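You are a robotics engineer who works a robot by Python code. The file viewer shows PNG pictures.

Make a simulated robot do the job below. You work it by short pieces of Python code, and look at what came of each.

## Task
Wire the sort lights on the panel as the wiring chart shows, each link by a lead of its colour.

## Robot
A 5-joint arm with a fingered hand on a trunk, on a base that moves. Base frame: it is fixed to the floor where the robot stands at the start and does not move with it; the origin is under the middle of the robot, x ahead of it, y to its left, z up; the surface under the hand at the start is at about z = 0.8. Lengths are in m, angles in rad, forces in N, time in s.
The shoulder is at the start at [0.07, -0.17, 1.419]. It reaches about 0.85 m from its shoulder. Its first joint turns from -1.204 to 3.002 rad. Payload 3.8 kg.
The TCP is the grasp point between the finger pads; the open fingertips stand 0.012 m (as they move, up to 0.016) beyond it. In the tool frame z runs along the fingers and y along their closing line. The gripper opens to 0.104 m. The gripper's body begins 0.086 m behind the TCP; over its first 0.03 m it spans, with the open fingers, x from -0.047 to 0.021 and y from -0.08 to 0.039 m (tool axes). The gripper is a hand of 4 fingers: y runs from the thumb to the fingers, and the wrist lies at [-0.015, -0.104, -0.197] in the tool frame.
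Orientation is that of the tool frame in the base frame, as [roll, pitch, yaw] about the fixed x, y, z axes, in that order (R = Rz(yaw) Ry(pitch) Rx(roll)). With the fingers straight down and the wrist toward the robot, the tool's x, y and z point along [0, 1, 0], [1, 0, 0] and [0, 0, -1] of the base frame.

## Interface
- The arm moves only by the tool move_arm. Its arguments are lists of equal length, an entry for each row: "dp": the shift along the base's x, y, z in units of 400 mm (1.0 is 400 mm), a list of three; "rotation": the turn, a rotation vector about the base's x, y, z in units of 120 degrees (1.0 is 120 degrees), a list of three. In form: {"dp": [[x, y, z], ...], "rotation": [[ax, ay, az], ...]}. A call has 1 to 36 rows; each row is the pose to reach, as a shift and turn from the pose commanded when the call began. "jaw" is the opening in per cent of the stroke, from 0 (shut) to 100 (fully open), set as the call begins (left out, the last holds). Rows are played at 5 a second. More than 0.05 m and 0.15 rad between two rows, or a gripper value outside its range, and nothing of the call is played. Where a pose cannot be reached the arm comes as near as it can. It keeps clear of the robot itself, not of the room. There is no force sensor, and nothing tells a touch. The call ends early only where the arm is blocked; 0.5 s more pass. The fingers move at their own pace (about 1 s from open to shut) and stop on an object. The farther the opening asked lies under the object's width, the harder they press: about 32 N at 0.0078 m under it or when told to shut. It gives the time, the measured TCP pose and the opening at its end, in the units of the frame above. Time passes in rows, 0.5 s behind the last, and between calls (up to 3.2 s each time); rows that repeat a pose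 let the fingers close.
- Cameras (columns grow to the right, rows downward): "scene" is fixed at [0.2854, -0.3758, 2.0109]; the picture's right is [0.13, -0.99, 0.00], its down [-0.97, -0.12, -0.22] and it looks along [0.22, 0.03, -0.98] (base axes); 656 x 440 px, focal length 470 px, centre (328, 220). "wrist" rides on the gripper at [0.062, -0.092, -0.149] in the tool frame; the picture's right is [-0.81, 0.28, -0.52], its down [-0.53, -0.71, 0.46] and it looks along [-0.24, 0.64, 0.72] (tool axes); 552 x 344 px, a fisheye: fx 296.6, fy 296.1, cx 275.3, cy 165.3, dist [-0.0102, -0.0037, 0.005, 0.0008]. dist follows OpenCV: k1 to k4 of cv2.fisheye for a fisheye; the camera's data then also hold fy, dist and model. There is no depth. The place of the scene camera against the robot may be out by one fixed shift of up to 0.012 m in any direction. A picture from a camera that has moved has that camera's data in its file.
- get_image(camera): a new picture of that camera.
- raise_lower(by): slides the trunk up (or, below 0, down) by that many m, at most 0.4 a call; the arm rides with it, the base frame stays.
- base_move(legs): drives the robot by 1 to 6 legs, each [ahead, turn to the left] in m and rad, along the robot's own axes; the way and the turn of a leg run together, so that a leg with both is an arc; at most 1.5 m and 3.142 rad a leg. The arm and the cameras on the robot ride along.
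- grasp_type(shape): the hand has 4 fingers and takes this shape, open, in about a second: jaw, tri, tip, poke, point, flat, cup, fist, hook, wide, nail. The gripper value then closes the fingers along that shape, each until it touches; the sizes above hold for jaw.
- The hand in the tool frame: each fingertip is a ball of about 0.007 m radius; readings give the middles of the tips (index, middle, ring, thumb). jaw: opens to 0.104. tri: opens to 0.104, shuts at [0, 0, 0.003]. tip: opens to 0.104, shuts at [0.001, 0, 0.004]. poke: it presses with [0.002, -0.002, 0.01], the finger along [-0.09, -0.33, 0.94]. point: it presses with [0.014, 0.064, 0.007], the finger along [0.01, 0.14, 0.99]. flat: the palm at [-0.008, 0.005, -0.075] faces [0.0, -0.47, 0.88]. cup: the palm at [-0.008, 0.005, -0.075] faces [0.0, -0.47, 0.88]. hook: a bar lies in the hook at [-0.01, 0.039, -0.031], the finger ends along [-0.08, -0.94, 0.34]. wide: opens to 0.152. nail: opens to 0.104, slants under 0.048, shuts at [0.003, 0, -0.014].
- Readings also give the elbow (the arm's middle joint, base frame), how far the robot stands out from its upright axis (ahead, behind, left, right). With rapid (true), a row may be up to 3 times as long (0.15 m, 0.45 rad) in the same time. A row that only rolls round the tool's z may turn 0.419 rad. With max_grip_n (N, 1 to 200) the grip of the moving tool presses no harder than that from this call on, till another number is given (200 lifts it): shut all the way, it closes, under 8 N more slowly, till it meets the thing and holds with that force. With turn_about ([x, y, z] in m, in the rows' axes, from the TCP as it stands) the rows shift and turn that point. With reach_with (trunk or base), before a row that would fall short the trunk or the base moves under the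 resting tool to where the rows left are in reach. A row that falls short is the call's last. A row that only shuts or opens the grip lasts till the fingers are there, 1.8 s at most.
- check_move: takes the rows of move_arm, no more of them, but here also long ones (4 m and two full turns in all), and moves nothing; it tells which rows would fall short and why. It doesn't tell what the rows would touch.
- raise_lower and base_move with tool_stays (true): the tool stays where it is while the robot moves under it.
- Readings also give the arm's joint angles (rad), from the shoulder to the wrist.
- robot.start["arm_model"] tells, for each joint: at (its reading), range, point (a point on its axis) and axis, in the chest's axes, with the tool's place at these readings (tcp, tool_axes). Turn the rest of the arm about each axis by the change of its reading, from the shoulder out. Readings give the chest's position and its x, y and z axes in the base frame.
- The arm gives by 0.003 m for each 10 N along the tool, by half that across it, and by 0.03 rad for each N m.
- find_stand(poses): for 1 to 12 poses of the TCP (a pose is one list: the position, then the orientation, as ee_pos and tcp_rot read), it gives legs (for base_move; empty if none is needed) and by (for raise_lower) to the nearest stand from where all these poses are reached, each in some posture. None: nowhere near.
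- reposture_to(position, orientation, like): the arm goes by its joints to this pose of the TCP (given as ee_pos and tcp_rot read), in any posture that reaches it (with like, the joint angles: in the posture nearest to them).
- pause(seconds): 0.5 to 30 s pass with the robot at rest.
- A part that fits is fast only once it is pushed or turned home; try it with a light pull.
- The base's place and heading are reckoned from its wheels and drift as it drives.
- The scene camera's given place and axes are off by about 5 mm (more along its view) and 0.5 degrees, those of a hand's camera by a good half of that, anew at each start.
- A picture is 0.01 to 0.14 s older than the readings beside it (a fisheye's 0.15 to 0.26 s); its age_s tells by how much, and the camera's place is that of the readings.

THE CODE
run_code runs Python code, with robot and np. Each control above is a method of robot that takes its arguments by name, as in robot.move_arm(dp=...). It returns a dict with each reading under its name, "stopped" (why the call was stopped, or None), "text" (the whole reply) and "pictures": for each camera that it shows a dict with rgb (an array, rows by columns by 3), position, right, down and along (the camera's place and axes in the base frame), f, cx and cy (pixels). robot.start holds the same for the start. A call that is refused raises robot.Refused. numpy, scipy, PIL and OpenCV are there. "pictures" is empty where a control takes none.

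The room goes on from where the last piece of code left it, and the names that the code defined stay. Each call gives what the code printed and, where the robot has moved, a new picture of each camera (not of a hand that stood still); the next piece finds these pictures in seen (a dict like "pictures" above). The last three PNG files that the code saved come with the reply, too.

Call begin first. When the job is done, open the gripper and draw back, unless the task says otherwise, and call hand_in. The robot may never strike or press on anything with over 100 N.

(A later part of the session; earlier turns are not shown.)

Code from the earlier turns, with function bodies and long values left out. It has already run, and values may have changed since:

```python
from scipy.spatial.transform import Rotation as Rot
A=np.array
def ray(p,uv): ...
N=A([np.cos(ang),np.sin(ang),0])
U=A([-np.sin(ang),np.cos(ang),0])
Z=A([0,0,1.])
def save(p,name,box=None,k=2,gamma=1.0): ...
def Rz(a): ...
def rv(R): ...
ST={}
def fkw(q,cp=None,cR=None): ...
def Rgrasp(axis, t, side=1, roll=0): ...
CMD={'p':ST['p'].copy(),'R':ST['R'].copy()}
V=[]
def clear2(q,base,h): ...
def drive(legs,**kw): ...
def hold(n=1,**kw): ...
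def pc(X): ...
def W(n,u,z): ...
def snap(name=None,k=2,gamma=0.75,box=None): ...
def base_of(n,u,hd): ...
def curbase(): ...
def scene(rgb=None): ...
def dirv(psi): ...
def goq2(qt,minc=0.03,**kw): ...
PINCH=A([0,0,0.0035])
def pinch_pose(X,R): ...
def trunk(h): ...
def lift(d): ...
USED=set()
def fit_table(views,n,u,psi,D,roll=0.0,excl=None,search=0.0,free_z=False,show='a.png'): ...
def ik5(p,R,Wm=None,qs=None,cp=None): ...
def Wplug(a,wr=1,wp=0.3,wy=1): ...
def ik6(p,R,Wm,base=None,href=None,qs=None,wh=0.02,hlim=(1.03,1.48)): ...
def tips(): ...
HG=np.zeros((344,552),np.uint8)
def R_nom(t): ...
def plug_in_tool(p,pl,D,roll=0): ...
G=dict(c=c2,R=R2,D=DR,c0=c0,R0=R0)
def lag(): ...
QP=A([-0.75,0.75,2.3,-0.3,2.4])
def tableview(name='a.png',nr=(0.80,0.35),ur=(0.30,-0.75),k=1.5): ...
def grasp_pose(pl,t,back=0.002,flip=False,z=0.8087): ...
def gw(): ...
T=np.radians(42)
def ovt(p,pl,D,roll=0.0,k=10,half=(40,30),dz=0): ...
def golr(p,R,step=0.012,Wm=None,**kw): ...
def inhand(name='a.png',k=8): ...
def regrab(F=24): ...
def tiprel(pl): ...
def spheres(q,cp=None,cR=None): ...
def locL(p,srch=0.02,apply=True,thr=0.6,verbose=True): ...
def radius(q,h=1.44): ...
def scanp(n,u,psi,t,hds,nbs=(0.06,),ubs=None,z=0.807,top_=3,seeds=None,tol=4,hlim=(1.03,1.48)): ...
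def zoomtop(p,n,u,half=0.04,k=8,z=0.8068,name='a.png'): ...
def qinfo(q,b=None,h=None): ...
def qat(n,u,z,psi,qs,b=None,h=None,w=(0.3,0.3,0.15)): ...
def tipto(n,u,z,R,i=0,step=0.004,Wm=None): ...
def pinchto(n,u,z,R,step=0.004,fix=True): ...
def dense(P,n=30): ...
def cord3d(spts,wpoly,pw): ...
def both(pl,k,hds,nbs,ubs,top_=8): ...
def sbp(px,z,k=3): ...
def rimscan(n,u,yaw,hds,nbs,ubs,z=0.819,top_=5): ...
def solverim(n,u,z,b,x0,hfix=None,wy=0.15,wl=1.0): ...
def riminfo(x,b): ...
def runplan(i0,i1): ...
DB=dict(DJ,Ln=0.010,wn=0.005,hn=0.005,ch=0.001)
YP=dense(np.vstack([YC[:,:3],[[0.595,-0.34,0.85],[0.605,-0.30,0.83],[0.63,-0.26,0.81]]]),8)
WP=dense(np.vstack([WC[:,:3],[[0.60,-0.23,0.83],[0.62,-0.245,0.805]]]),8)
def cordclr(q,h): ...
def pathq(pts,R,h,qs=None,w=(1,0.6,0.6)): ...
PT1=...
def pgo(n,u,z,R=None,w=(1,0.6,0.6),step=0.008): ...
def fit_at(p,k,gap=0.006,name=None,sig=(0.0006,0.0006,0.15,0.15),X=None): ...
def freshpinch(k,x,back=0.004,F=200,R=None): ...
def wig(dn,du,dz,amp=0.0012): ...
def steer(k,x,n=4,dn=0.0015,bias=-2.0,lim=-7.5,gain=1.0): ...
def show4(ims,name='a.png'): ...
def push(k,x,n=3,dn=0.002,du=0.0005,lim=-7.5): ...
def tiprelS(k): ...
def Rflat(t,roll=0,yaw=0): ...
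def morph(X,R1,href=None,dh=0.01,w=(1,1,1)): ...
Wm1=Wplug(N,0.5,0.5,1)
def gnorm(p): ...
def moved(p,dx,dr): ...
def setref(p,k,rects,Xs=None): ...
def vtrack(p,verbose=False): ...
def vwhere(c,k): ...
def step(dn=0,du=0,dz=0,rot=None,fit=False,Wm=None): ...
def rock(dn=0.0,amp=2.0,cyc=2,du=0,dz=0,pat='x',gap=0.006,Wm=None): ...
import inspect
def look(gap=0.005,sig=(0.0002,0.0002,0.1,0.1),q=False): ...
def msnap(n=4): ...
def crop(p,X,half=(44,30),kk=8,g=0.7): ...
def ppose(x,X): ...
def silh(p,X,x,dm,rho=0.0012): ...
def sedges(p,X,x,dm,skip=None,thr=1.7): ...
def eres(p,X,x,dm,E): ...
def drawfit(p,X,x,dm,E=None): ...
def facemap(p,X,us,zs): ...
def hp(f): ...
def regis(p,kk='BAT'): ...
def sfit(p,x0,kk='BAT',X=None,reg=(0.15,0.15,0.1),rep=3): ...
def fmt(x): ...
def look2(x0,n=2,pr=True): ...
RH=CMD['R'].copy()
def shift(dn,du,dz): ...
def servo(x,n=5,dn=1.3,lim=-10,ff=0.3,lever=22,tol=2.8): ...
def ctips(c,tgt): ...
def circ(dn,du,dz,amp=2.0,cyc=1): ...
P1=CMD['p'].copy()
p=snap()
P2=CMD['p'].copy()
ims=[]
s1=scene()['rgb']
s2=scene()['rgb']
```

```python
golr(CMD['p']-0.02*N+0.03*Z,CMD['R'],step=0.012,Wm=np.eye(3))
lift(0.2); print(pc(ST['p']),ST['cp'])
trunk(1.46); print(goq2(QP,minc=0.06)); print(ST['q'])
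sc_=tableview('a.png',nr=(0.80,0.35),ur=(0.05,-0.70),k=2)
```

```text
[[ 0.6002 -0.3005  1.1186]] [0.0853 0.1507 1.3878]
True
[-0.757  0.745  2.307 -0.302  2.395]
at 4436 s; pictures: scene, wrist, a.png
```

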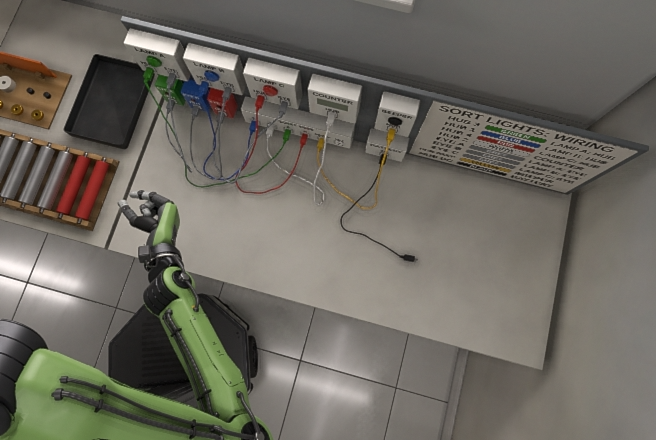

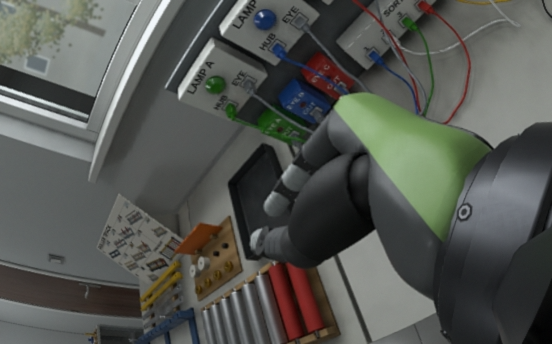

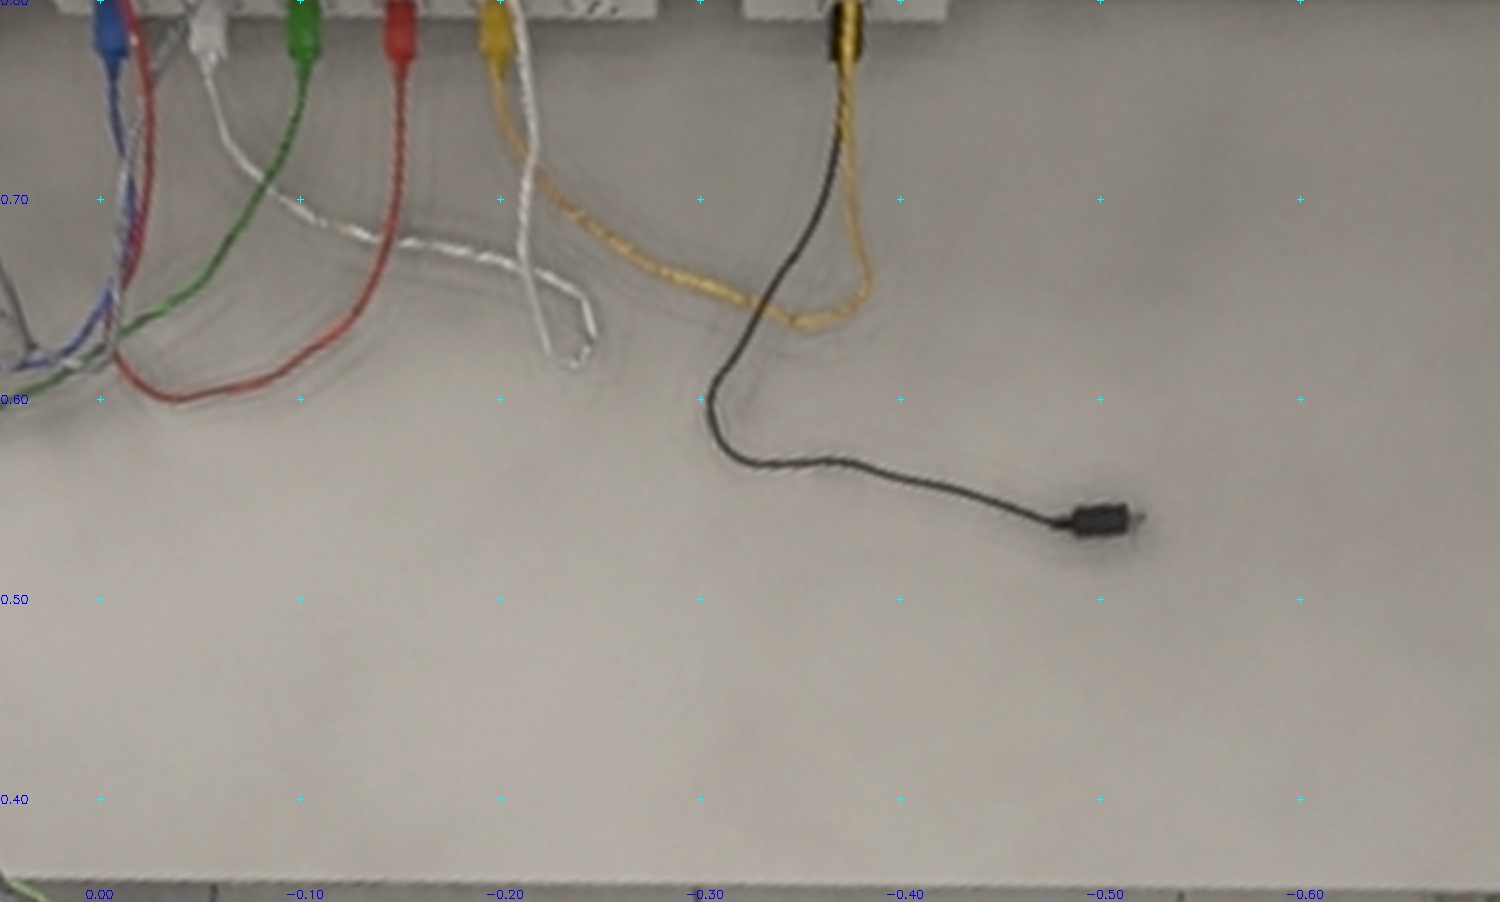

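```python
import time; t0=time.time()
L=scanp(0.54,-0.50,-86,42,hds=(-60,-45,-30,-15),nbs=(0.0,0.06),ubs=np.arange(-0.2,0.31,0.1),top_=6); print(time.time()-t0)
```

```text
psi -86 t 42 0
11.784186601638794
at 4436 s; pictures: none, as the robot has not moved
```

```python
def scant(n,u,psis,ts,base=None,z=0.807,tol=4):
    b=curbase() if base is None else base
    for psi in psis:
        o=[]
        for t in ts:
            a=dirv(np.radians(psi)); R=Rgrasp(a,np.radians(t)); p_,_=pinch_pose(W(n,u,z),R); best=None
            for qs in (A([-0.1,0.92,1.2,-1.0,2.45]),A([0.4,1.0,0.8,-1.0,1.0]),A([0.3,0.8,0.8,0.5,1.2]),A([0.3,0.8,0.8,0.3,-1.0])):
                h,q,B,ep,er=ik6(p_,R,Wplug(a,1,1,1),base=b,href=1.3,qs=qs,wh=0.003)
                pts=pc(fkw(q,A([b[0],b[1],h]),Rz(b[2]))[2][2:4])
                if ep>0.002 or q[2]<0.2 or pts[:,2].min()<0.89: continue
                if best is None or np.abs(er).max()<best[0]: best=(np.abs(er).max(),h,q,er)
            if best is not None and best[0]<tol: o.append((t,round(best[1],2),np.round(best[2],1).tolist(),np.round(best[3]).tolist()))
        print(psi,o)
t0=time.time(); scant(0.54,-0.50,(-86,-60,-40,-20,0,94),(0,20,42),tol=12); print(time.time()-t0)
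```

```text
-86 [(0, np.float64(1.05), [1.0, 1.2, 0.3, -1.8, 2.2], [9.0, -9.0, 5.0]), (20, np.float64(1.07), [0.8, 1.1, 0.5, -1.9, 2.5], [3.0, -1.0, 2.0]), (42, np.float64(1.08), [0.5, 1.1, 0.8, -2.0, 2.8], [0.0, 0.0, 0.0])]
-60 [(0, np.float64(1.07), [0.9, 1.2, 0.4, -1.8, 1.9], [1.0, -3.0, 2.0]), (42, np.float64(1.27), [0.2, 0.9, 0.7, -1.3, 2.9], [0.0, 0.0, 0.0])]
-40 [(42, np.float64(1.31), [-0.1, 0.9, 0.8, -1.0, 2.8], [-0.0, -0.0, -0.0])]
-20 [(42, np.float64(1.31), [-0.4, 1.0, 1.0, -0.7, 2.9], [-0.0, -0.0, 0.0])]
0 [(42, np.float64(1.28), [-0.7, 1.1, 1.1, -0.4, 3.0], [1.0, 2.0, -1.0])]
94 [(0, np.float64(1.16), [-0.9, 1.5, 0.6, 0.8, 1.7], [-0.0, 0.0, -0.0])]
4.49089789390564
at 4436 s; pictures: none, as the robot has not moved
```

```python
def chk(b,items):
    out=[]
    for (n,u,z,psi,t,roll,qs) in items:
        a=dirv(np.radians(psi)); R=Rot.from_rotvec(a*np.radians(roll)).as_matrix()@Rgrasp(a,np.radians(t)); p_=W(n,u,z)-R@PINCH
        h,q,B,ep,er=ik6(p_,R,Wplug(a,1,1,1),base=b,href=1.25,qs=A(qs),wh=0.003,hlim=(1.0,1.485)); pts=pc(fkw(q,A([b[0],b[1],h]),Rz(b[2]))[2][2:4])
        print('  ',(n,u,z,psi,t,roll),'h',round(h,2),np.round(q,2),'err',np.round(er,1),round(ep*1e3,1),'el/wr',np.round(pts,2).tolist(),'clr',np.round(clear2(q,b,h),3))
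s0=[-0.1,0.92,1.2,-1.0,2.45]
its=[(0.54,-0.497,0.807,-86,42,0,[0.5,1.1,0.8,-1.9,2.8]),(0.54,-0.497,0.807,-86,35,0,[0.5,1.1,0.8,-1.9,2.8]),(0.60,-0.185,0.89,0,42,0,s0),(0.68,-0.185,0.89,0,42,0,s0),(0.755,-0.248,0.857,0,42,0,s0),(0.745,-0.248,0.857,0,66,0,s0),(0.745,-0.248,0.857,0,66,9,s0)]
print('now'); chk(curbase(),its)
for st in ((0.05,0.24,20),(0.05,0.19,20),(0.05,0.2,10)):
    print(st); chk(base_of(st[0],st[1],np.radians(st[2])),its)
```

```text
now
   (0.54, -0.497, 0.807, -86, 42, 0) h 1.09 [ 0.48  1.07  0.77 -1.94  2.82] err [0. 0. 0.] 0.0 el/wr [[0.37, -0.23, 0.96], [0.63, -0.34, 0.95]] clr [0.    0.095 0.354 0.492]
   (0.54, -0.497, 0.807, -86, 35, 0) h 1.1 [ 0.59  1.06  0.63 -1.89  2.72] err [ 0. -0.  0.] 0.0 el/wr [[0.39, -0.23, 0.98], [0.64, -0.36, 0.96]] clr [0.    0.093 0.355 0.49 ]
   (0.6, -0.185, 0.89, 0, 42, 0) h 1.23 [-0.33  1.01  2.12 -1.64  2.62] err [0. 0. 0.] 0.0 el/wr [[0.24, -0.27, 1.05], [0.45, -0.08, 1.03]] clr [0.08  0.174 0.528 0.374]
   (0.68, -0.185, 0.89, 0, 42, 0) h 1.19 [ 0.02  0.9   1.92 -1.64  2.32] err [0. 0. 0.] 0.0 el/wr [[0.3, -0.23, 0.98], [0.53, -0.08, 1.03]] clr [0.08  0.094 0.571 0.374]
   (0.755, -0.248, 0.857, 0, 42, 0) h 1.18 [ 0.21  0.87  1.49 -1.34  2.16] err [0. 0. 0.] 0.0 el/wr [[0.33, -0.21, 0.97], [0.61, -0.14, 1.0]] clr [0.047 0.019 0.552 0.422]
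   (0.745, -0.248, 0.857, 0, 66, 0) h 1.04 [-0.05  1.22  1.83 -1.32  2.75] err [0. 0. 0.] 0.0 el/wr [[0.31, -0.28, 0.92], [0.56, -0.14, 0.93]] clr [0.049 0.028 0.518 0.407]
   (0.745, -0.248, 0.857, 0, 66, 9) h 1.11 [-0.08  1.12  1.74 -1.19  2.84] err [0. 0. 0.] 0.0 el/wr [[0.3, -0.27, 0.96], [0.56, -0.16, 0.94]] clr [0.04  0.028 0.529 0.422]
(0.05, 0.24, 20)
   (0.54, -0.497, 0.807, -86, 42, 0) h 1.02 [ 0.6   1.23  0.61 -1.65  2.62] err [ 6.1 -2.1  7.4] 0.3 el/wr [[0.37, -0.16, 0.94], [0.6, -0.33, 0.95]] clr [0.    0.13  0.347 0.422]
   (0.54, -0.497, 0.807, -86, 35, 0) h 1.03 [ 0.69  1.23  0.52 -1.61  2.53] err [ 7.4 -3.9  8.2] 0.4 el/wr [[0.37, -0.16, 0.96], [0.59, -0.34, 0.96]] clr [0.    0.135 0.346 0.422]
   (0.6, -0.185, 0.89, 0, 42, 0) h 1.3 [-0.54  1.13  1.82 -1.22  2.83] err [-0. -0.  0.] 0.0 el/wr [[0.23, -0.2, 1.16], [0.45, -0.08, 1.03]] clr [0.08  0.174 0.6   0.374]
   (0.68, -0.185, 0.89, 0, 42, 0) h 1.29 [-0.16  0.95  1.58 -1.18  2.46] err [-0. -0. -0.] 0.0 el/wr [[0.27, -0.15, 1.09], [0.53, -0.08, 1.03]] clr [0.08  0.094 0.615 0.374]
   (0.755, -0.248, 0.857, 0, 42, 0) h 1.26 [ 0.21  0.86  1.06 -0.89  2.16] err [-0. -0. -0.] 0.0 el/wr [[0.33, -0.11, 1.05], [0.61, -0.14, 1.0]] clr [0.047 0.019 0.552 0.405]
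   (0.745, -0.248, 0.857, 0, 66, 0) h 1.1 [-0.26  1.31  1.55 -0.98  2.95] err [ 0.2  1.5 -0.7] 0.0 el/wr [[0.29, -0.2, 1.01], [0.56, -0.14, 0.93]] clr [0.049 0.027 0.552 0.406]
   (0.745, -0.248, 0.857, 0, 66, 9) h 1.15 [-0.2   1.18  1.44 -0.83  2.95] err [ 0.1  0.3 -0. ] 0.0 el/wr [[0.28, -0.19, 1.02], [0.56, -0.16, 0.94]] clr [0.04  0.028 0.553 0.422]
(0.05, 0.19, 20)
   (0.54, -0.497, 0.807, -86, 42, 0) h 1.04 [ 0.55  1.17  0.73 -1.87  2.7 ] err [ 2.6 -0.3  2.6] 0.1 el/wr [[0.37, -0.21, 0.94], [0.62, -0.34, 0.95]] clr [0.    0.108 0.352 0.462]
   (0.54, -0.497, 0.807, -86, 35, 0) h 1.05 [ 0.65  1.16  0.62 -1.82  2.6 ] err [ 3.3 -0.9  3.1] 0.1 el/wr [[0.38, -0.2, 0.96], [0.62, -0.36, 0.97]] clr [0.    0.11  0.352 0.46 ]
   (0.6, -0.185, 0.89, 0, 42, 0) h 1.27 [-0.46  1.08  1.98 -1.43  2.74] err [-0. -0. -0.] 0.0 el/wr [[0.23, -0.24, 1.11], [0.45, -0.08, 1.03]] clr [0.08  0.174 0.559 0.374]
   (0.68, -0.185, 0.89, 0, 42, 0) h 1.25 [-0.1   0.93  1.77 -1.4   2.41] err [0. 0. 0.] 0.0 el/wr [[0.27, -0.2, 1.04], [0.53, -0.08, 1.03]] clr [0.08  0.094 0.603 0.374]
   (0.755, -0.248, 0.857, 0, 42, 0) h 1.23 [ 0.18  0.87  1.31 -1.12  2.18] err [0. 0. 0.] 0.0 el/wr [[0.33, -0.16, 1.01], [0.61, -0.14, 1.0]] clr [0.047 0.019 0.552 0.422]
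   (0.745, -0.248, 0.857, 0, 66, 0) h 1.07 [-0.2   1.3   1.71 -1.15  2.91] err [0. 0. 0.] 0.0 el/wr [[0.3, -0.25, 0.98], [0.56, -0.14, 0.93]] clr [0.049 0.028 0.551 0.407]
   (0.745, -0.248, 0.857, 0, 66, 9) h 1.13 [-0.16  1.16  1.61 -1.02  2.92] err [0. 0. 0.] 0.0 el/wr [[0.29, -0.24, 0.99], [0.56, -0.16, 0.94]] clr [0.04  0.028 0.553 0.422]
(0.05, 0.2, 10)
   (0.54, -0.497, 0.807, -86, 42, 0) h 1.07 [ 0.62  1.01  0.9  -1.77  2.68] err [12.3  2.4  9. ] 0.4 el/wr [[0.33, -0.22, 0.94], [0.58, -0.34, 0.97]] clr [0.    0.15  0.346 0.474]
   (0.54, -0.497, 0.807, -86, 35, 0) h 1.08 [ 0.7   1.    0.78 -1.75  2.6 ] err [12.4  0.5  8.2] 0.4 el/wr [[0.34, -0.21, 0.96], [0.58, -0.36, 0.98]] clr [0.    0.148 0.347 0.471]
   (0.6, -0.185, 0.89, 0, 42, 0) h 1.2 [-0.08  0.89  2.07 -1.59  2.27] err [0. 0. 0.] 0.0 el/wr [[0.21, -0.21, 0.98], [0.45, -0.08, 1.03]] clr [0.08  0.174 0.588 0.374]
   (0.68, -0.185, 0.89, 0, 42, 0) h 1.1 [ 0.38  0.77  1.9  -1.73  1.92] err [0. 0. 0.] 0.0 el/wr [[0.31, -0.17, 0.88], [0.53, -0.08, 1.03]] clr [0.036 0.094 0.615 0.374]
   (0.755, -0.248, 0.857, 0, 42, 0) h 1.01 [ 0.71  0.75  1.5  -1.56  1.69] err [ 0.2 -0.   0.2] 0.0 el/wr [[0.37, -0.15, 0.84], [0.61, -0.14, 1.0]] clr [-0.023  0.019  0.552  0.402]
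   (0.745, -0.248, 0.857, 0, 66, 0) h 1.0 [ 0.38  0.91  1.71 -1.24  2.21] err [0.8 0.5 0.9] 0.0 el/wr [[0.3, -0.2, 0.82], [0.55, -0.15, 0.93]] clr [0.004 0.027 0.552 0.412]
   (0.745, -0.248, 0.857, 0, 66, 9) h 1.08 [ 0.28  0.86  1.62 -1.11  2.37] err [0. 0. 0.] 0.0 el/wr [[0.28, -0.19, 0.87], [0.56, -0.16, 0.94]] clr [0.04  0.028 0.553 0.422]
at 4436 s; pictures: none, as the robot has not moved
```

```python
k='HDC'; TILT=T
pl=(0.540,-0.500,-86); pg,Rg,a=grasp_pose(pl,T)
h,q,B,ep,er=ik6(pg,Rg,Wplug(a,1,1,1),href=1.1,qs=A([0.5,1.1,0.8,-1.9,2.8]),wh=0.003); print(h,q,er,cordclr(q,h))
cp=ST['cp'].copy(); cp[2]=h; qA=ik5(pg-0.012*a+0.045*Z,Rg,qs=q,cp=cp); print(qA,np.round(np.degrees(rv(fkw(qA,cp)[1]@Rg.T)),1),[cordclr(qA,hh) for hh in np.arange(h,1.46,0.05)])
print([np.round(clear2(qA,curbase(),hh),3) for hh in (h,h+0.1,h+0.2,1.46)])
print(np.round(pc(YP[::4]),2),np.round(pc(WP[::4]),2))
```

```text
1.0915839371213603 [ 0.4851  1.0707  0.7673 -1.9436  2.8195] [0. 0. 0.] [-0.013, 0.076]
[ 0.9405  1.1399  0.4562 -1.9871  2.6385] [19.9 -8.8 -8.8] [[0.058, 0.149], [0.09, 0.172], [0.124, 0.201], [0.159, 0.231], [0.195, 0.263], [0.22, 0.295], [0.248, 0.331], [0.282, 0.362]]
[array([0.033, 0.1  , 0.343, 0.509]), array([0.133, 0.101, 0.343, 0.546]), array([0.233, 0.137, 0.343, 0.596]), array([0.401, 0.199, 0.343, 0.703])]
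[[ 0.71 -0.36  1.01]
 [ 0.7  -0.36  1.  ]
 [ 0.68 -0.35  0.99]
 [ 0.67 -0.35  0.98]
 [ 0.65 -0.35  0.96]
 [ 0.64 -0.35  0.94]
 [ 0.63 -0.35  0.92]
 [ 0.61 -0.35  0.9 ]
 [ 0.6  -0.35  0.88]
 [ 0.59 -0.35  0.88]
 [ 0.58 -0.35  0.87]
 [ 0.58 -0.34  0.86]
 [ 0.57 -0.33  0.85]
 [ 0.57 -0.31  0.84]
 [ 0.58 -0.29  0.83]
 [ 0.59 -0.27  0.82]] [[ 0.71 -0.22  1.02]
 [ 0.7  -0.22  1.01]
 [ 0.69 -0.22  1.  ]
 [ 0.68 -0.22  0.99]
 [ 0.67 -0.23  0.97]
 [ 0.66 -0.23  0.96]
 [ 0.65 -0.22  0.94]
 [ 0.64 -0.22  0.92]
 [ 0.63 -0.22  0.89]
 [ 0.61 -0.22  0.88]
 [ 0.6  -0.22  0.86]
 [ 0.59 -0.22  0.85]
 [ 0.57 -0.22  0.83]
 [ 0.58 -0.23  0.82]]
at 4436 s; pictures: none, as the robot has not moved
```

```python
cb=A(curbase())
for dh,ds in ((5,0),(9,0),(5,-0.03),(8,-0.04),(0,-0.03)):
    b=cb+A([ds*np.cos(cb[2]),ds*np.sin(cb[2]),np.radians(dh)]); print(dh,ds); chk(b,[its[0],its[2],its[4],its[6]])
```

```text
5 0
   (0.54, -0.497, 0.807, -86, 42, 0) h 1.17 [ 0.49  1.03  0.4  -1.65  2.91] err [0. 0. 0.] 0.0 el/wr [[0.41, -0.2, 1.03], [0.63, -0.34, 0.95]] clr [0.    0.095 0.354 0.472]
   (0.6, -0.185, 0.89, 0, 42, 0) h 1.27 [-0.52  1.09  2.05 -1.54  2.85] err [-0. -0. -0.] 0.0 el/wr [[0.27, -0.27, 1.12], [0.45, -0.08, 1.03]] clr [0.08  0.174 0.526 0.374]
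   (0.755, -0.248, 0.857, 0, 42, 0) h 1.24 [ 0.05  0.91  1.38 -1.19  2.35] err [0. 0. 0.] 0.0 el/wr [[0.33, -0.2, 1.03], [0.61, -0.14, 1.0]] clr [0.047 0.019 0.552 0.422]
   (0.745, -0.248, 0.857, 0, 66, 9) h 1.18 [-0.23  1.12  1.62 -1.13  2.95] err [-0.2  5.2 -1. ] 0.1 el/wr [[0.31, -0.26, 1.03], [0.57, -0.15, 0.96]] clr [0.04  0.026 0.541 0.421]
9 0
   (0.54, -0.497, 0.807, -86, 42, 0) h 1.18 [ 0.53  1.06  0.19 -1.51  2.91] err [ 0. -0.  0.] 0.0 el/wr [[0.43, -0.17, 1.05], [0.63, -0.34, 0.95]] clr [0.    0.095 0.354 0.459]
   (0.6, -0.185, 0.89, 0, 42, 0) h 1.3 [-0.61  1.08  1.97 -1.48  2.95] err [-0.1  1.4 -0.4] 0.0 el/wr [[0.28, -0.26, 1.16], [0.46, -0.08, 1.03]] clr [0.08  0.174 0.536 0.374]
   (0.755, -0.248, 0.857, 0, 42, 0) h 1.28 [-0.06  0.93  1.29 -1.09  2.48] err [-0. -0. -0.] 0.0 el/wr [[0.34, -0.2, 1.07], [0.61, -0.14, 1.0]] clr [0.047 0.019 0.552 0.422]
   (0.745, -0.248, 0.857, 0, 66, 9) h 1.25 [-0.27  1.06  1.45 -1.02  2.95] err [ 0.7 10.3 -0.5] 0.2 el/wr [[0.32, -0.24, 1.08], [0.57, -0.16, 0.97]] clr [0.038 0.026 0.553 0.428]
5 -0.03
   (0.54, -0.497, 0.807, -86, 42, 0) h 1.08 [ 0.53  1.12  0.64 -1.9   2.81] err [0. 0. 0.] 0.0 el/wr [[0.38, -0.22, 0.96], [0.63, -0.34, 0.95]] clr [0.    0.095 0.354 0.483]
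   (0.6, -0.185, 0.89, 0, 42, 0) h 1.26 [-0.37  1.02  2.   -1.57  2.71] err [-0. -0. -0.] 0.0 el/wr [[0.25, -0.27, 1.08], [0.45, -0.08, 1.03]] clr [0.08  0.174 0.532 0.374]
   (0.755, -0.248, 0.857, 0, 42, 0) h 1.21 [ 0.19  0.89  1.35 -1.24  2.24] err [0. 0. 0.] 0.0 el/wr [[0.33, -0.2, 1.0], [0.61, -0.14, 1.0]] clr [0.047 0.019 0.552 0.422]
   (0.745, -0.248, 0.857, 0, 66, 9) h 1.12 [-0.15  1.16  1.63 -1.14  2.95] err [0. 0. 0.] 0.0 el/wr [[0.3, -0.27, 0.99], [0.56, -0.16, 0.94]] clr [0.04  0.028 0.532 0.422]
8 -0.04
   (0.54, -0.497, 0.807, -86, 42, 0) h 1.09 [ 0.54  1.13  0.5  -1.81  2.82] err [ 0. -0.  0.] 0.0 el/wr [[0.39, -0.21, 0.98], [0.63, -0.34, 0.95]] clr [0.    0.095 0.354 0.473]
   (0.6, -0.185, 0.89, 0, 42, 0) h 1.28 [-0.42  1.03  1.94 -1.52  2.79] err [-0. -0. -0.] 0.0 el/wr [[0.25, -0.26, 1.11], [0.45, -0.08, 1.03]] clr [0.08  0.174 0.535 0.374]
   (0.755, -0.248, 0.857, 0, 42, 0) h 1.23 [ 0.14  0.91  1.26 -1.17  2.31] err [0. 0. 0.] 0.0 el/wr [[0.33, -0.19, 1.03], [0.61, -0.14, 1.0]] clr [0.047 0.019 0.552 0.422]
   (0.745, -0.248, 0.857, 0, 66, 9) h 1.16 [-0.17  1.13  1.54 -1.1   2.95] err [-0.3  3.  -0.6] 0.1 el/wr [[0.3, -0.26, 1.01], [0.56, -0.15, 0.95]] clr [0.04  0.027 0.545 0.421]
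0 -0.03
   (0.54, -0.497, 0.807, -86, 42, 0) h 1.07 [ 0.54  1.08  0.83 -1.96  2.8 ] err [3.8 0.6 3. ] 0.1 el/wr [[0.35, -0.24, 0.94], [0.62, -0.34, 0.95]] clr [0.    0.112 0.352 0.501]
   (0.6, -0.185, 0.89, 0, 42, 0) h 1.21 [-0.17  0.95  2.09 -1.69  2.48] err [0. 0. 0.] 0.0 el/wr [[0.24, -0.26, 1.01], [0.45, -0.08, 1.03]] clr [0.08  0.174 0.537 0.374]
   (0.755, -0.248, 0.857, 0, 42, 0) h 1.11 [ 0.4   0.85  1.48 -1.45  2.02] err [0. 0. 0.] 0.0 el/wr [[0.34, -0.2, 0.92], [0.61, -0.14, 1.0]] clr [0.047 0.019 0.552 0.422]
   (0.745, -0.248, 0.857, 0, 66, 9) h 1.08 [ 0.11  1.03  1.68 -1.22  2.65] err [0. 0. 0.] 0.0 el/wr [[0.29, -0.26, 0.91], [0.56, -0.16, 0.94]] clr [0.04  0.028 0.543 0.422]
at 4436 s; pictures: none, as the robot has not moved
```

```python
drive([[0,0.045]]); print(curbase())
pg,Rg,a=grasp_pose(pl,T); h,q,B,ep,er=ik6(pg,Rg,Wplug(a,1,1,1),href=1.1,qs=A([0.5,1.1,0.7,-1.8,2.8]),wh=0.003); print(h,q,er); hP,qP=h,q
print(goq2(q,minc=0.04,jaw=27,max_grip_n=200)); trunk(h+0.2); hold(1); p=snap(); x_=locL(p,srch=0.01,apply=False); save(p['rgb'],'a.png',k=2)
```

```text
(np.float64(0.0844), np.float64(0.1508), np.float64(0.3797450596228796))
1.1495897054959339 [ 0.4797  1.0304  0.5511 -1.7604  2.886 ] [-0. -0. -0.]
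True
locL too few 0
at 4450 s; pictures: scene, wrist, a.png
```

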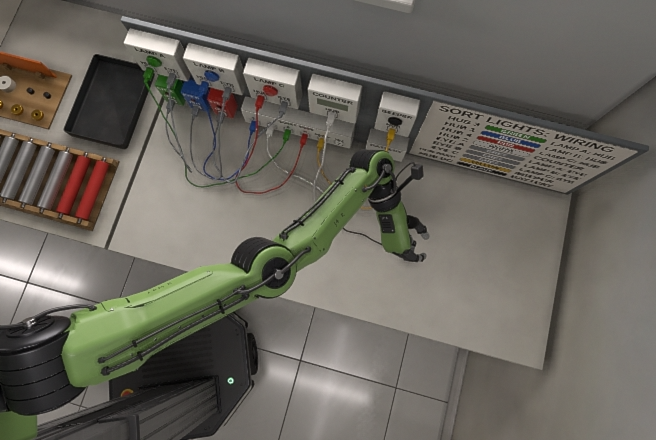

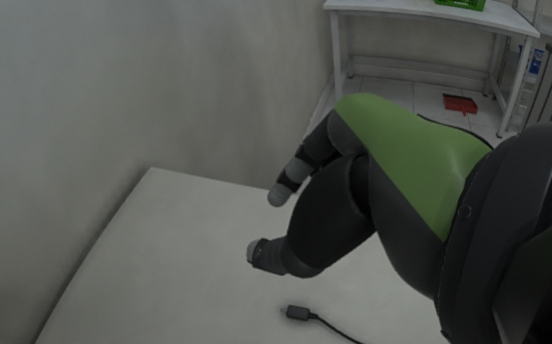

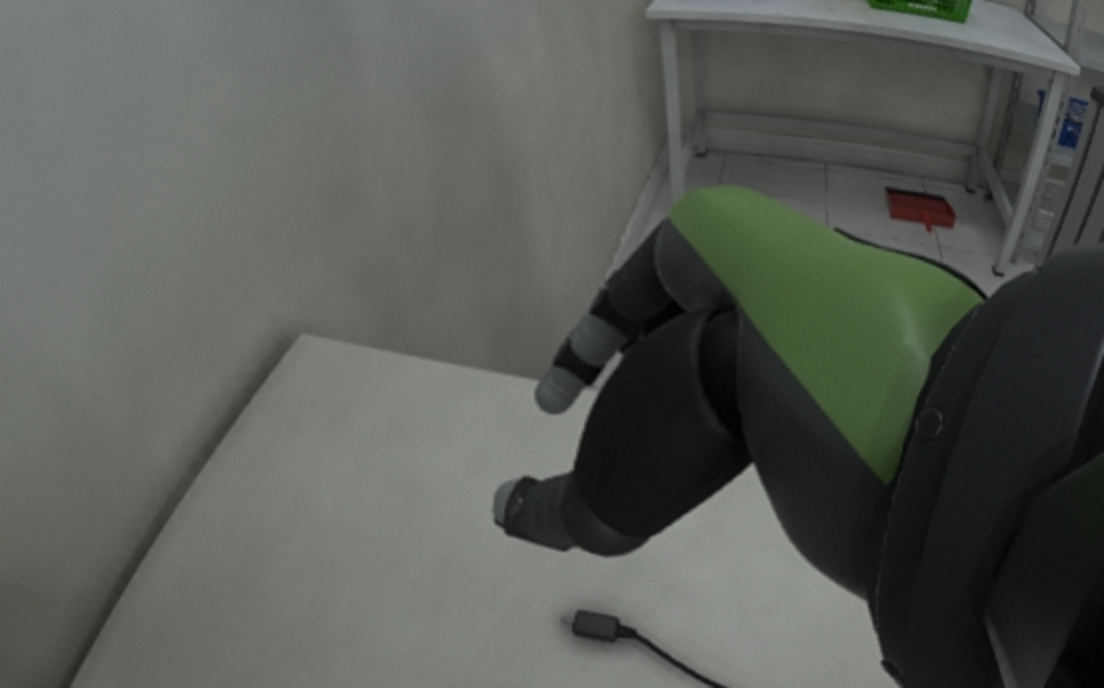

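```python
pl=fit_table([p],*pl,DB,search=0.012,show='b.png')
v=[v for v in V[-6:] if abs(pc(v['tp'])[0][0]-0.618)<0.004][-1]
rgb=v['rgb'].astype(int); m=(rgb[...,0]>1.8*rgb[...,2]+15)&(rgb[...,1]>0.55*rgb[...,0])&(rgb[...,1]<0.95*rgb[...,0]); yy,xx=np.nonzero(m[:235]); uv=np.stack([xx,yy],1).astype(float)
d=ray(v,uv); X=v['position']+d*((W(0,-0.374,0)-v['position'])@U/(d@U))[:,None]; Xp=pc(X)
for z_ in np.arange(1.02,0.82,-0.02):
    s=np.abs(Xp[:,2]-z_)<0.004
    if s.any(): print(round(z_,2),np.round(np.percentile(Xp[s,0],[5,30]),3))
cc,r=spheres(qP,np.r_[ST['cp'][:2],hP],ST['cR']); print([(np.round(a_,2).tolist(),round(b_,3)) for a_,b_ in zip(pc(cc),r) if a_[0]+b_>0.62])
```

```text
plug [ 0.5425 -0.4968  0.8075] -86.4 cost 0.13
1.02 [0.748 0.761]
1.0 [0.717 0.719]
0.98 [0.705 0.707]
0.96 [0.695 0.697]
0.94 [0.673 0.679]
0.92 [0.678 0.68 ]
0.9 [0.67  0.672]
0.88 [0.661 0.663]
0.86 [0.647 0.649]
0.82 [0.639 0.639]
[([0.59, -0.36, 0.93], np.float64(0.038)), ([0.61, -0.34, 0.95], np.float64(0.046)), ([0.61, -0.43, 0.97], np.float64(0.021)), ([0.58, -0.33, 0.95], np.float64(0.042))]
at 4450 s; pictures: b.png
```

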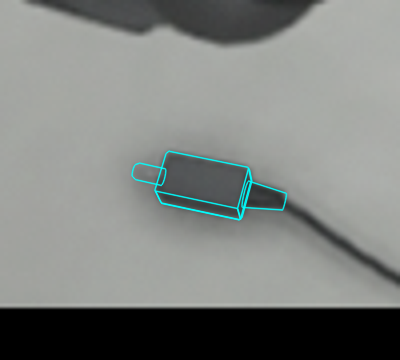

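```python
pg,Rg,a=grasp_pose(pl,T); h,q,B,ep,er=ik6(pg,Rg,Wplug(a,1,1,1),href=hP,qs=qP,wh=0.003); print(h,q,er); hP,qP=h,q
goq2(q,minc=0.04); trunk(h+0.06); hold(1); p=snap(); pl=fit_table([p],*pl,DB,search=0.004,show='b.png')
G.update(D=DB,pl=pl,t=T,flip=False,roll=0.0)
pg,Rg,a=grasp_pose(pl,T); h,q,B,ep,er=ik6(pg,Rg,Wplug(a,1,1,1),href=hP,qs=qP,wh=0.003); print(h,q,er); hP,qP=h,q
goq2(q,minc=0.02); trunk(h+0.012); hold(1); p=snap(); print(np.round(pc(tips()[[0,3]]),4)); save(ovt(p,pl,DB,k=8,half=(45,30)),'a.png',k=1)
```

```text
1.1412064746855575 [ 0.4855  1.0374  0.5721 -1.7894  2.8819] [0. 0. 0.]
code49:52: RuntimeWarning: Mean of empty slice.
  yy,xx=np.nonzero(s_.m); xx=(xx-xx.mean())/20; yy=(yy-yy.mean())/20; s_.poly=np.stack([1+0*xx,xx,yy,xx*xx,xx*yy,yy*yy],1)
numpy/_core/_methods.py:144: RuntimeWarning: invalid value encountered in scalar divide
  ret = ret.dtype.type(ret / rcount)
code24:72: RuntimeWarning: invalid value encountered in scalar divide
  return x,c0/len(r)
plug [ 0.5385 -0.5008  0.8075] -86.4 cost nan
1.1461454873872339 [ 0.485   1.0362  0.5485 -1.7654  2.8832] [-0. -0. -0.]
[[ 0.5192 -0.5006  0.8187]
 [ 0.5614 -0.4972  0.8189]]
at 4455 s; pictures: scene, wrist, b.png, a.png
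```

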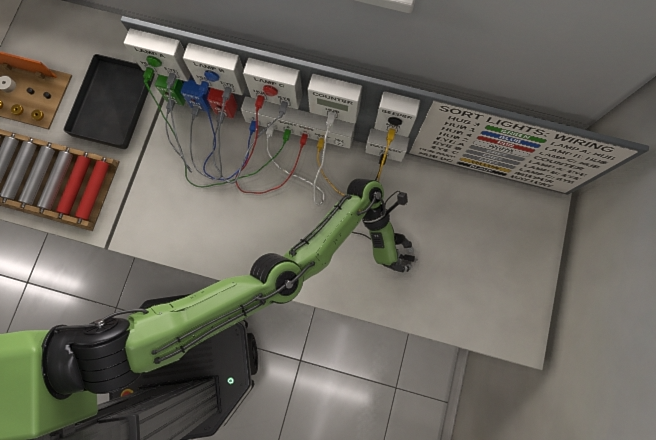

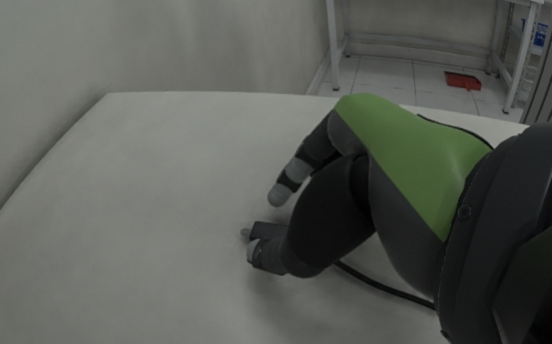

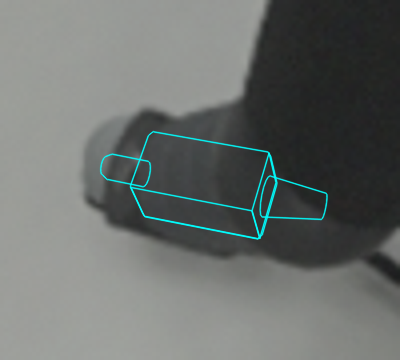

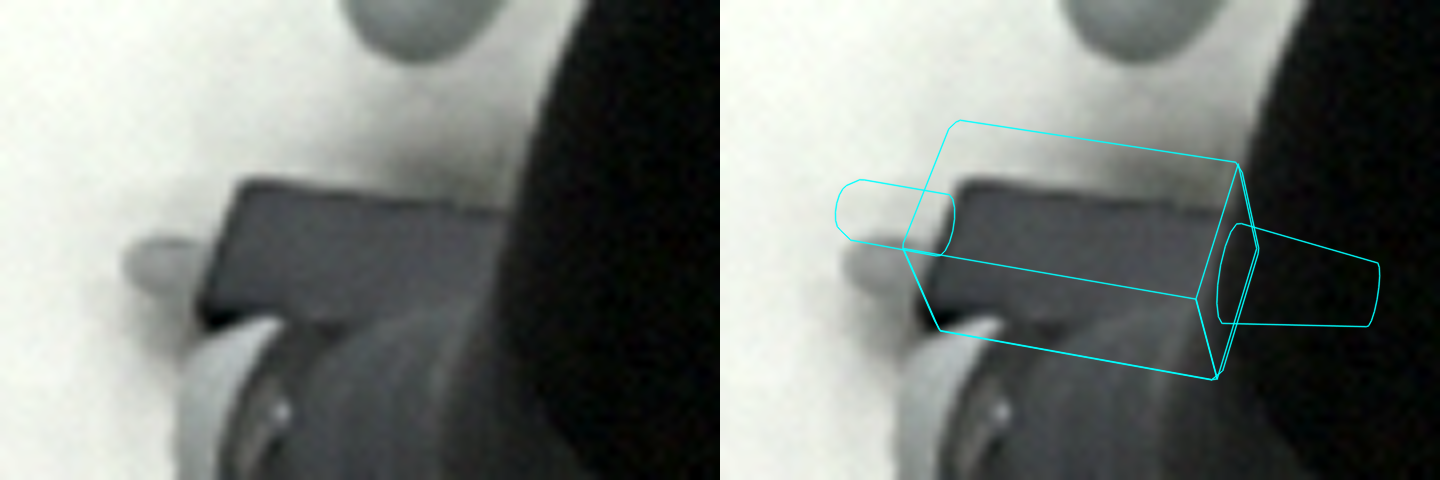

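```python
pl=fit_table([p],0.5425,-0.4968,-86.4,DB,excl=HG,show=None); G['pl']=pl
pg,Rg,a=grasp_pose(pl,T,0.003,False,0.8064); Wm_=Wplug(a,1,0.6,0.7)
golr(pg+0.008*Z,Rg,step=0.004,Wm=Wm_); e=(ST['p']-CMD['p'])*0.8; golr(pg-e,Rg,step=0.003,Wm=Wm_); hold(1)
print(np.round(Wplug(a,1,1,1)@(ST['p']-pg)*1e3,1),np.round(np.degrees(Wplug(a,1,1,1)@rv(ST['R']@Rg.T)),1),tips()[[0,3],2]); tiprel(pl)
p=snap(); pl=fit_table([p],*pl,DB,excl=HG,show=None); G['pl']=pl; c0,R0=plug_in_tool(p,pl,DB,0); Rn=R_nom(TILT); cl=Rn.T@(c0-PINCH); print('centre',np.round(cl*1e3,1),np.round(np.degrees(rv(Rn.T@R0)),1))
save(ovt(p,pl,DB,k=8,half=(45,30)),'a.png',k=1)
```

```text
plug [ 0.5434 -0.4976  0.8075] -85.3 cost 0.1
[-1.9  1.5  2.8] [0.4 0.1 0.2] [0.8091 0.8101]
tips rel [array([ -6.2, -19.4]), array([-5.3, 23.1])] z [0.8091 0.8101] gw 0.0275
plug [ 0.5437 -0.4967  0.8075] -85.6 cost 0.13
centre [ 4.1 -1.1 -1.7] [-0.4 -0.1 -0.5]
at 4458 s; pictures: scene, wrist, a.png
```

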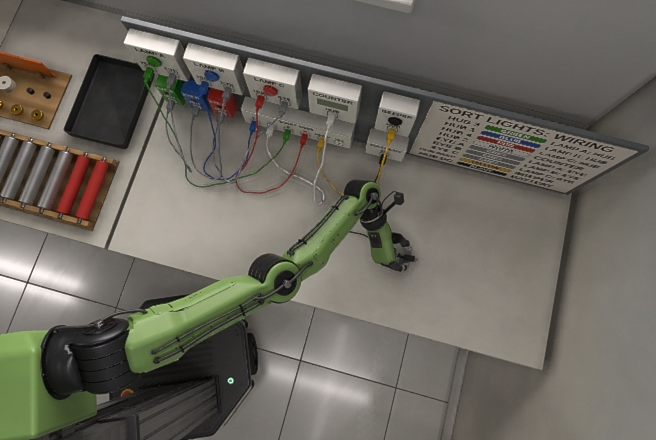

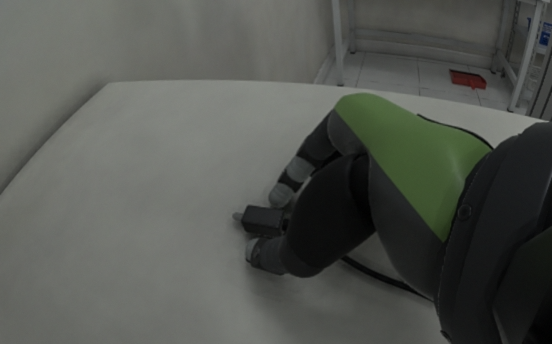

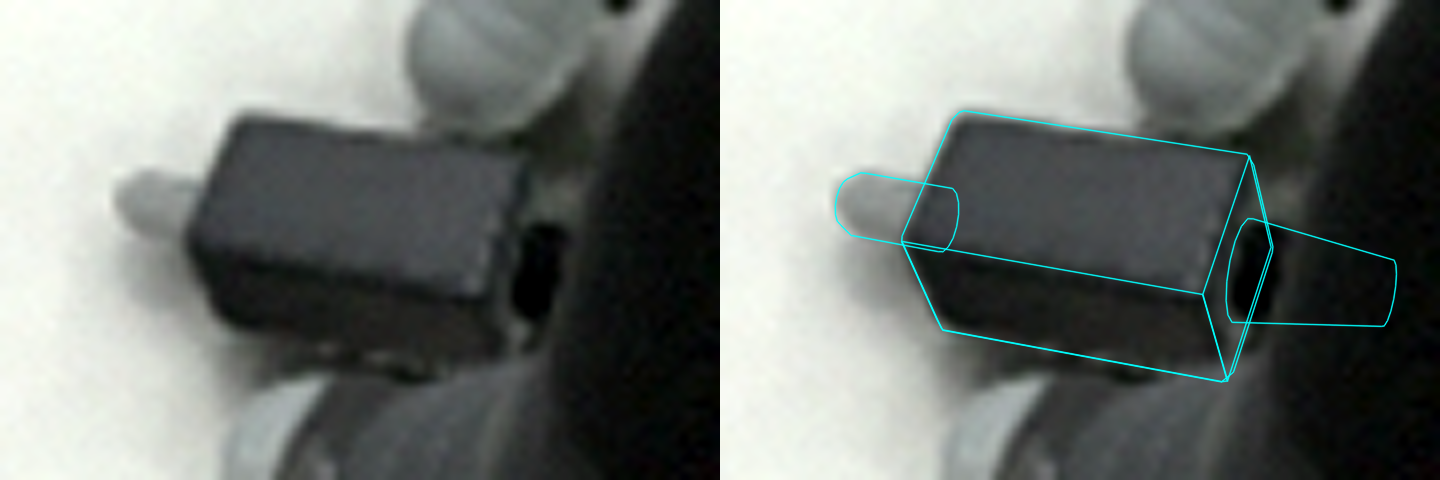

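```python
y_=np.cross(Z,a); golr(CMD['p']-0.0015*Z-0.001*y_+0.0005*a,Rg,step=0.003,Wm=Wm_); hold(1); print(tips()[[0,3],2],lag())
regrab(F=24); lift(0.03); p=inhand('a.png'); print(gw(),np.round(Rn.T@(G['c']-PINCH)*1e3,1),np.round(np.degrees(rv(Rn.T@G['R'])),1))
```

```text
[0.8098 0.8116] [0.3 1.6 2.6]
grip 0.0183 0.0136 [0.0013, 0.0121, 0.0031] [0.0003, -0.011, 0.0013]
plug [ 0.5403 -0.4993  0.8075] -84.1 cost 0.16
 table: centre [ 4.6 -0.8 -0.5] [-0.2  0.1  1.1]
in hand: centre [ 3.9 -0.1 -0.4] roll,pitch,yaw [0.7 2.5 2.5] tip [26.1  0.9 -1.4] cost 0.11
0.0102 [ 3.9 -0.1 -0.4] [0.7 2.5 2.5]
at 4462 s; pictures: scene, wrist, a.png
```

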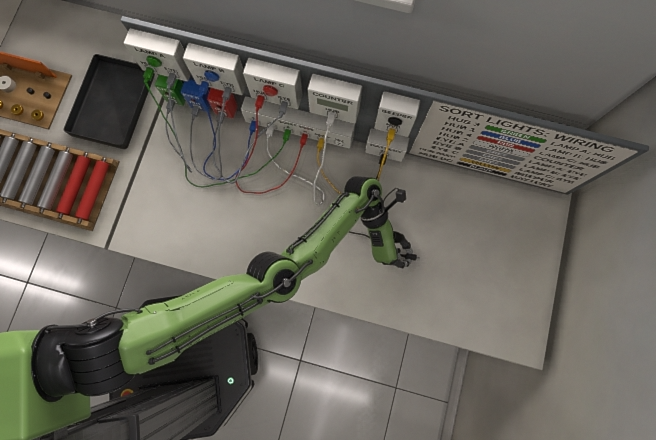

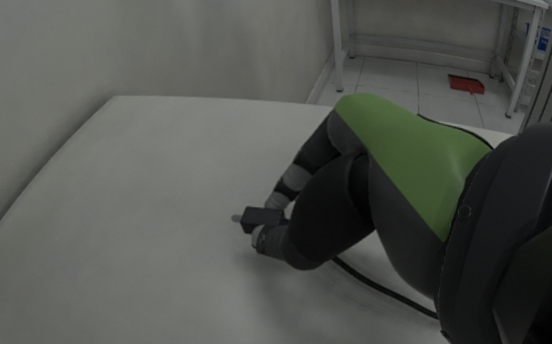

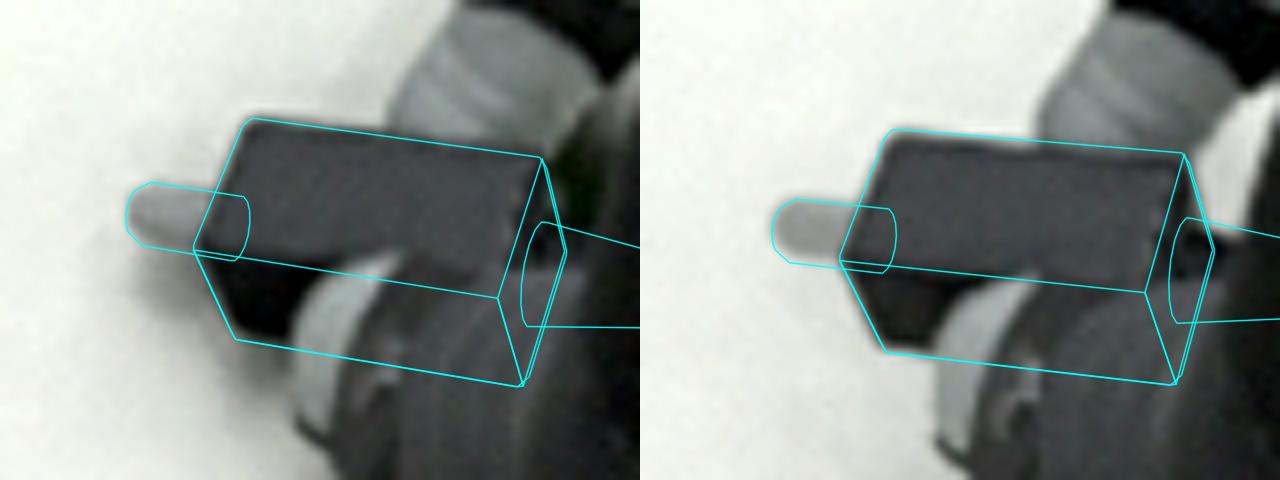

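```python
print(ST['cp'][2],pc(ST['p']))
def path2(pts,h,qs):
    cp=ST['cp'].copy(); cp[2]=h; q=qs; out=[]
    for (n,u,z,psi) in pts:
        a=dirv(np.radians(psi)); R=Rgrasp(a,T); B=R
        for _ in range(2): q=ik5(W(n,u,z)-B@PINCH,R,Wplug(a,1,0.6,0.6),qs=q,cp=cp); a_,B,pp=fkw(q,cp)
        out.append((a_,B,q)); print((n,u,z,psi),np.round(q,2),'err',np.round(np.degrees(Wplug(a,1,1,1)@rv(B@R.T))),'el/wr',np.round(pc(pp[2:4]),2).tolist(),np.round(clear2(q,curbase(),h)[:2],3),'len',round(np.linalg.norm(W(n,u,z)-0.025*a-W(0.74,-0.368,0.857)),2))
    return out
PT2=[(0.535,-0.48,0.90,-78),(0.52,-0.45,0.90,-60),(0.515,-0.42,0.90,-40),(0.515,-0.37,0.90,-22),(0.52,-0.31,0.90,-10),(0.545,-0.25,0.90,-5),(0.58,-0.19,0.895,0),(0.62,-0.182,0.89,0),(0.67,-0.185,0.89,0),(0.70,-0.215,0.88,0),(0.72,-0.248,0.865,0),(0.755,-0.248,0.857,0)]
for hh in (1.23,): print(hh); o2=path2(PT2,hh,ST['q'])
```

```text
1.1856 [[ 0.5419 -0.4908  0.8365]]
1.23
(0.535, -0.48, 0.9, -78) [ 0.39  1.02  0.71 -1.9   2.91] err [-4. -2. -8.] el/wr [[0.38, -0.22, 1.08], [0.64, -0.32, 1.03]] [0.087 0.09 ] len 0.23
(0.52, -0.45, 0.9, -60) [ 0.61  1.03  0.49 -1.99  2.6 ] err [ -6.  20. -28.] el/wr [[0.41, -0.2, 1.1], [0.65, -0.35, 1.05]] [0.078 0.079] len 0.24
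(0.515, -0.42, 0.9, -40) [ 0.78  1.06  0.32 -1.99  2.07] err [  1.  48. -32.] el/wr [[0.42, -0.2, 1.13], [0.65, -0.37, 1.08]] [0.077 0.082] len 0.25
(0.515, -0.37, 0.9, -22) [ 0.93  1.05  0.18 -1.99  1.54] err [ 18.  70. -23.] el/wr [[0.44, -0.2, 1.15], [0.65, -0.37, 1.08]] [0.088 0.08 ] len 0.25
(0.52, -0.31, 0.9, -10) [ 1.04  1.    0.05 -1.99  1.13] err [34. 82. -7.] el/wr [[0.45, -0.18, 1.16], [0.66, -0.35, 1.07]] [0.071 0.067] len 0.26
(0.545, -0.25, 0.9, -5) [ 1.09  0.89  0.05 -1.99  0.77] err [37. 88. 19.] el/wr [[0.47, -0.15, 1.16], [0.7, -0.29, 1.06]] [0.056 0.032] len 0.25
(0.58, -0.19, 0.895, 0) [ 1.15  0.78  0.05 -1.99  0.81] err [40. 86. 20.] el/wr [[0.49, -0.11, 1.16], [0.73, -0.23, 1.06]] [0.049 0.   ] len 0.26
(0.62, -0.182, 0.89, 0) [ 1.14  0.75  0.16 -1.99  1.17] err [36. 76.  2.] el/wr [[0.49, -0.1, 1.15], [0.74, -0.2, 1.08]] [ 0.054 -0.016] len 0.24
(0.67, -0.185, 0.89, 0) [ 0.91  0.71  0.65 -1.99  1.07] err [17. 68. 13.] el/wr [[0.47, -0.1, 1.1], [0.75, -0.15, 1.1]] [ 0.058 -0.021] len 0.21
(0.7, -0.215, 0.88, 0) [-0.08  0.95  1.74 -1.44  2.44] err [-0. -1. -1.] el/wr [[0.3, -0.23, 1.03], [0.55, -0.11, 1.02]] [0.07  0.073] len 0.17
(0.72, -0.248, 0.865, 0) [-0.05  0.95  1.58 -1.3   2.42] err [-1. -1. -1.] el/wr [[0.31, -0.23, 1.03], [0.57, -0.14, 1.0]] [0.055 0.053] len 0.13
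(0.755, -0.248, 0.857, 0) [ 0.12  0.87  1.4  -1.21  2.25] err [1. 1. 1.] el/wr [[0.33, -0.2, 1.02], [0.61, -0.15, 1.0]] [0.047 0.018] len 0.12
at 4462 s; pictures: none, as the robot has not moved
```

```python
def path3(pts,h,qs,wh=0.6):
    q=qs; out=[]
    for (n,u,z,psi) in pts:
        a=dirv(np.radians(psi)); R=Rgrasp(a,T); h,q,B,ep,er=ik6(W(n,u,z)-R@PINCH,R,Wplug(a,1,0.6,0.6),href=h,qs=q,wh=wh); cp=ST['cp'].copy(); cp[2]=h; pp=fkw(q,cp)[2]
        out.append((h,q)); print((n,u,z,psi),round(h,3),np.round(q,2),'err',np.round(er),'el/wr',np.round(pc(pp[2:4]),2).tolist(),np.round(clear2(q,curbase(),h)[:2],3))
    return out
PT2=[(0.54,-0.495,0.87,-78),(0.535,-0.495,0.875,-68),(0.535,-0.495,0.88,-58),(0.53,-0.49,0.885,-48),(0.525,-0.475,0.89,-38),(0.52,-0.45,0.895,-30),(0.515,-0.41,0.90,-24),(0.515,-0.37,0.90,-18),(0.52,-0.31,0.90,-12),(0.545,-0.25,0.90,-6),(0.58,-0.19,0.895,0),(0.62,-0.182,0.89,0),(0.67,-0.185,0.89,0),(0.70,-0.215,0.88,0),(0.72,-0.248,0.865,0),(0.755,-0.248,0.857,0)]
o3=path3(PT2,1.2,ST['q'],wh=0.1)
```

```text
(0.54, -0.495, 0.87, -78) 1.282 [ 0.38  0.95  0.51 -1.56  2.91] err [-0. -0. -0.] el/wr [[0.38, -0.2, 1.11], [0.61, -0.33, 1.01]] [0.061 0.116]
(0.535, -0.495, 0.875, -68) 1.345 [ 0.25  0.89  0.52 -1.36  2.92] err [-0. -0. -0.] el/wr [[0.36, -0.2, 1.15], [0.58, -0.32, 1.01]] [0.066 0.151]
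(0.535, -0.495, 0.88, -58) 1.382 [ 0.12  0.86  0.59 -1.21  2.91] err [-0. -0. -0.] el/wr [[0.33, -0.2, 1.17], [0.55, -0.32, 1.02]] [0.071 0.182]
(0.53, -0.49, 0.885, -48) 1.41 [-0.05  0.85  0.72 -1.1   2.92] err [-0. -0. -0.] el/wr [[0.3, -0.21, 1.19], [0.51, -0.31, 1.02]] [0.076 0.201]
(0.525, -0.475, 0.89, -38) 1.422 [-0.24  0.87  0.91 -1.04  2.95] err [-0.  0. -0.] el/wr [[0.26, -0.23, 1.2], [0.47, -0.3, 1.03]] [0.081 0.213]
(0.52, -0.45, 0.895, -30) 1.432 [-0.37  0.88  1.08 -1.02  2.95] err [ 0.  2. -0.] el/wr [[0.23, -0.25, 1.22], [0.45, -0.29, 1.04]] [0.085 0.225]
(0.515, -0.41, 0.9, -24) 1.434 [-0.48  0.9   1.27 -1.08  2.95] err [ 0.  4. -0.] el/wr [[0.22, -0.26, 1.23], [0.43, -0.26, 1.05]] [0.09  0.235]
(0.515, -0.37, 0.9, -18) 1.42 [-0.57  0.93  1.46 -1.15  2.95] err [ 0.  6. -1.] el/wr [[0.21, -0.27, 1.23], [0.42, -0.23, 1.05]] [0.09  0.241]
(0.52, -0.31, 0.9, -12) 1.388 [-0.64  0.98  1.72 -1.31  2.95] err [ 0.  6. -1.] el/wr [[0.21, -0.28, 1.22], [0.42, -0.18, 1.05]] [0.09  0.241]
(0.545, -0.25, 0.9, -6) 1.33 [-0.65  1.07  1.96 -1.46  2.95] err [-0.  3. -1.] el/wr [[0.23, -0.29, 1.18], [0.42, -0.13, 1.05]] [0.09  0.222]
(0.58, -0.19, 0.895, 0) 1.264 [-0.54  1.11  2.12 -1.58  2.85] err [0. 0. 0.] el/wr [[0.25, -0.29, 1.12], [0.43, -0.09, 1.03]] [0.085 0.194]
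(0.62, -0.182, 0.89, 0) 1.247 [-0.34  1.02  2.04 -1.59  2.66] err [0. 0. 0.] el/wr [[0.26, -0.26, 1.07], [0.47, -0.08, 1.03]] [0.08  0.154]
(0.67, -0.185, 0.89, 0) 1.234 [-0.14  0.95  1.9  -1.56  2.48] err [0. 0. 0.] el/wr [[0.29, -0.24, 1.03], [0.52, -0.08, 1.03]] [0.08  0.104]
(0.7, -0.215, 0.88, 0) 1.242 [-0.08  0.93  1.71 -1.41  2.43] err [-0. -0. -0.] el/wr [[0.3, -0.23, 1.04], [0.55, -0.11, 1.02]] [0.07  0.074]
(0.72, -0.248, 0.865, 0) 1.247 [-0.04  0.92  1.53 -1.26  2.39] err [-0. -0. -0.] el/wr [[0.3, -0.23, 1.04], [0.57, -0.14, 1.0]] [0.056 0.054]
(0.755, -0.248, 0.857, 0) 1.215 [ 0.12  0.89  1.44 -1.26  2.27] err [0. 0. 0.] el/wr [[0.33, -0.21, 1.01], [0.61, -0.14, 1.0]] [0.048 0.019]
at 4462 s; pictures: none, as the robot has not moved
```

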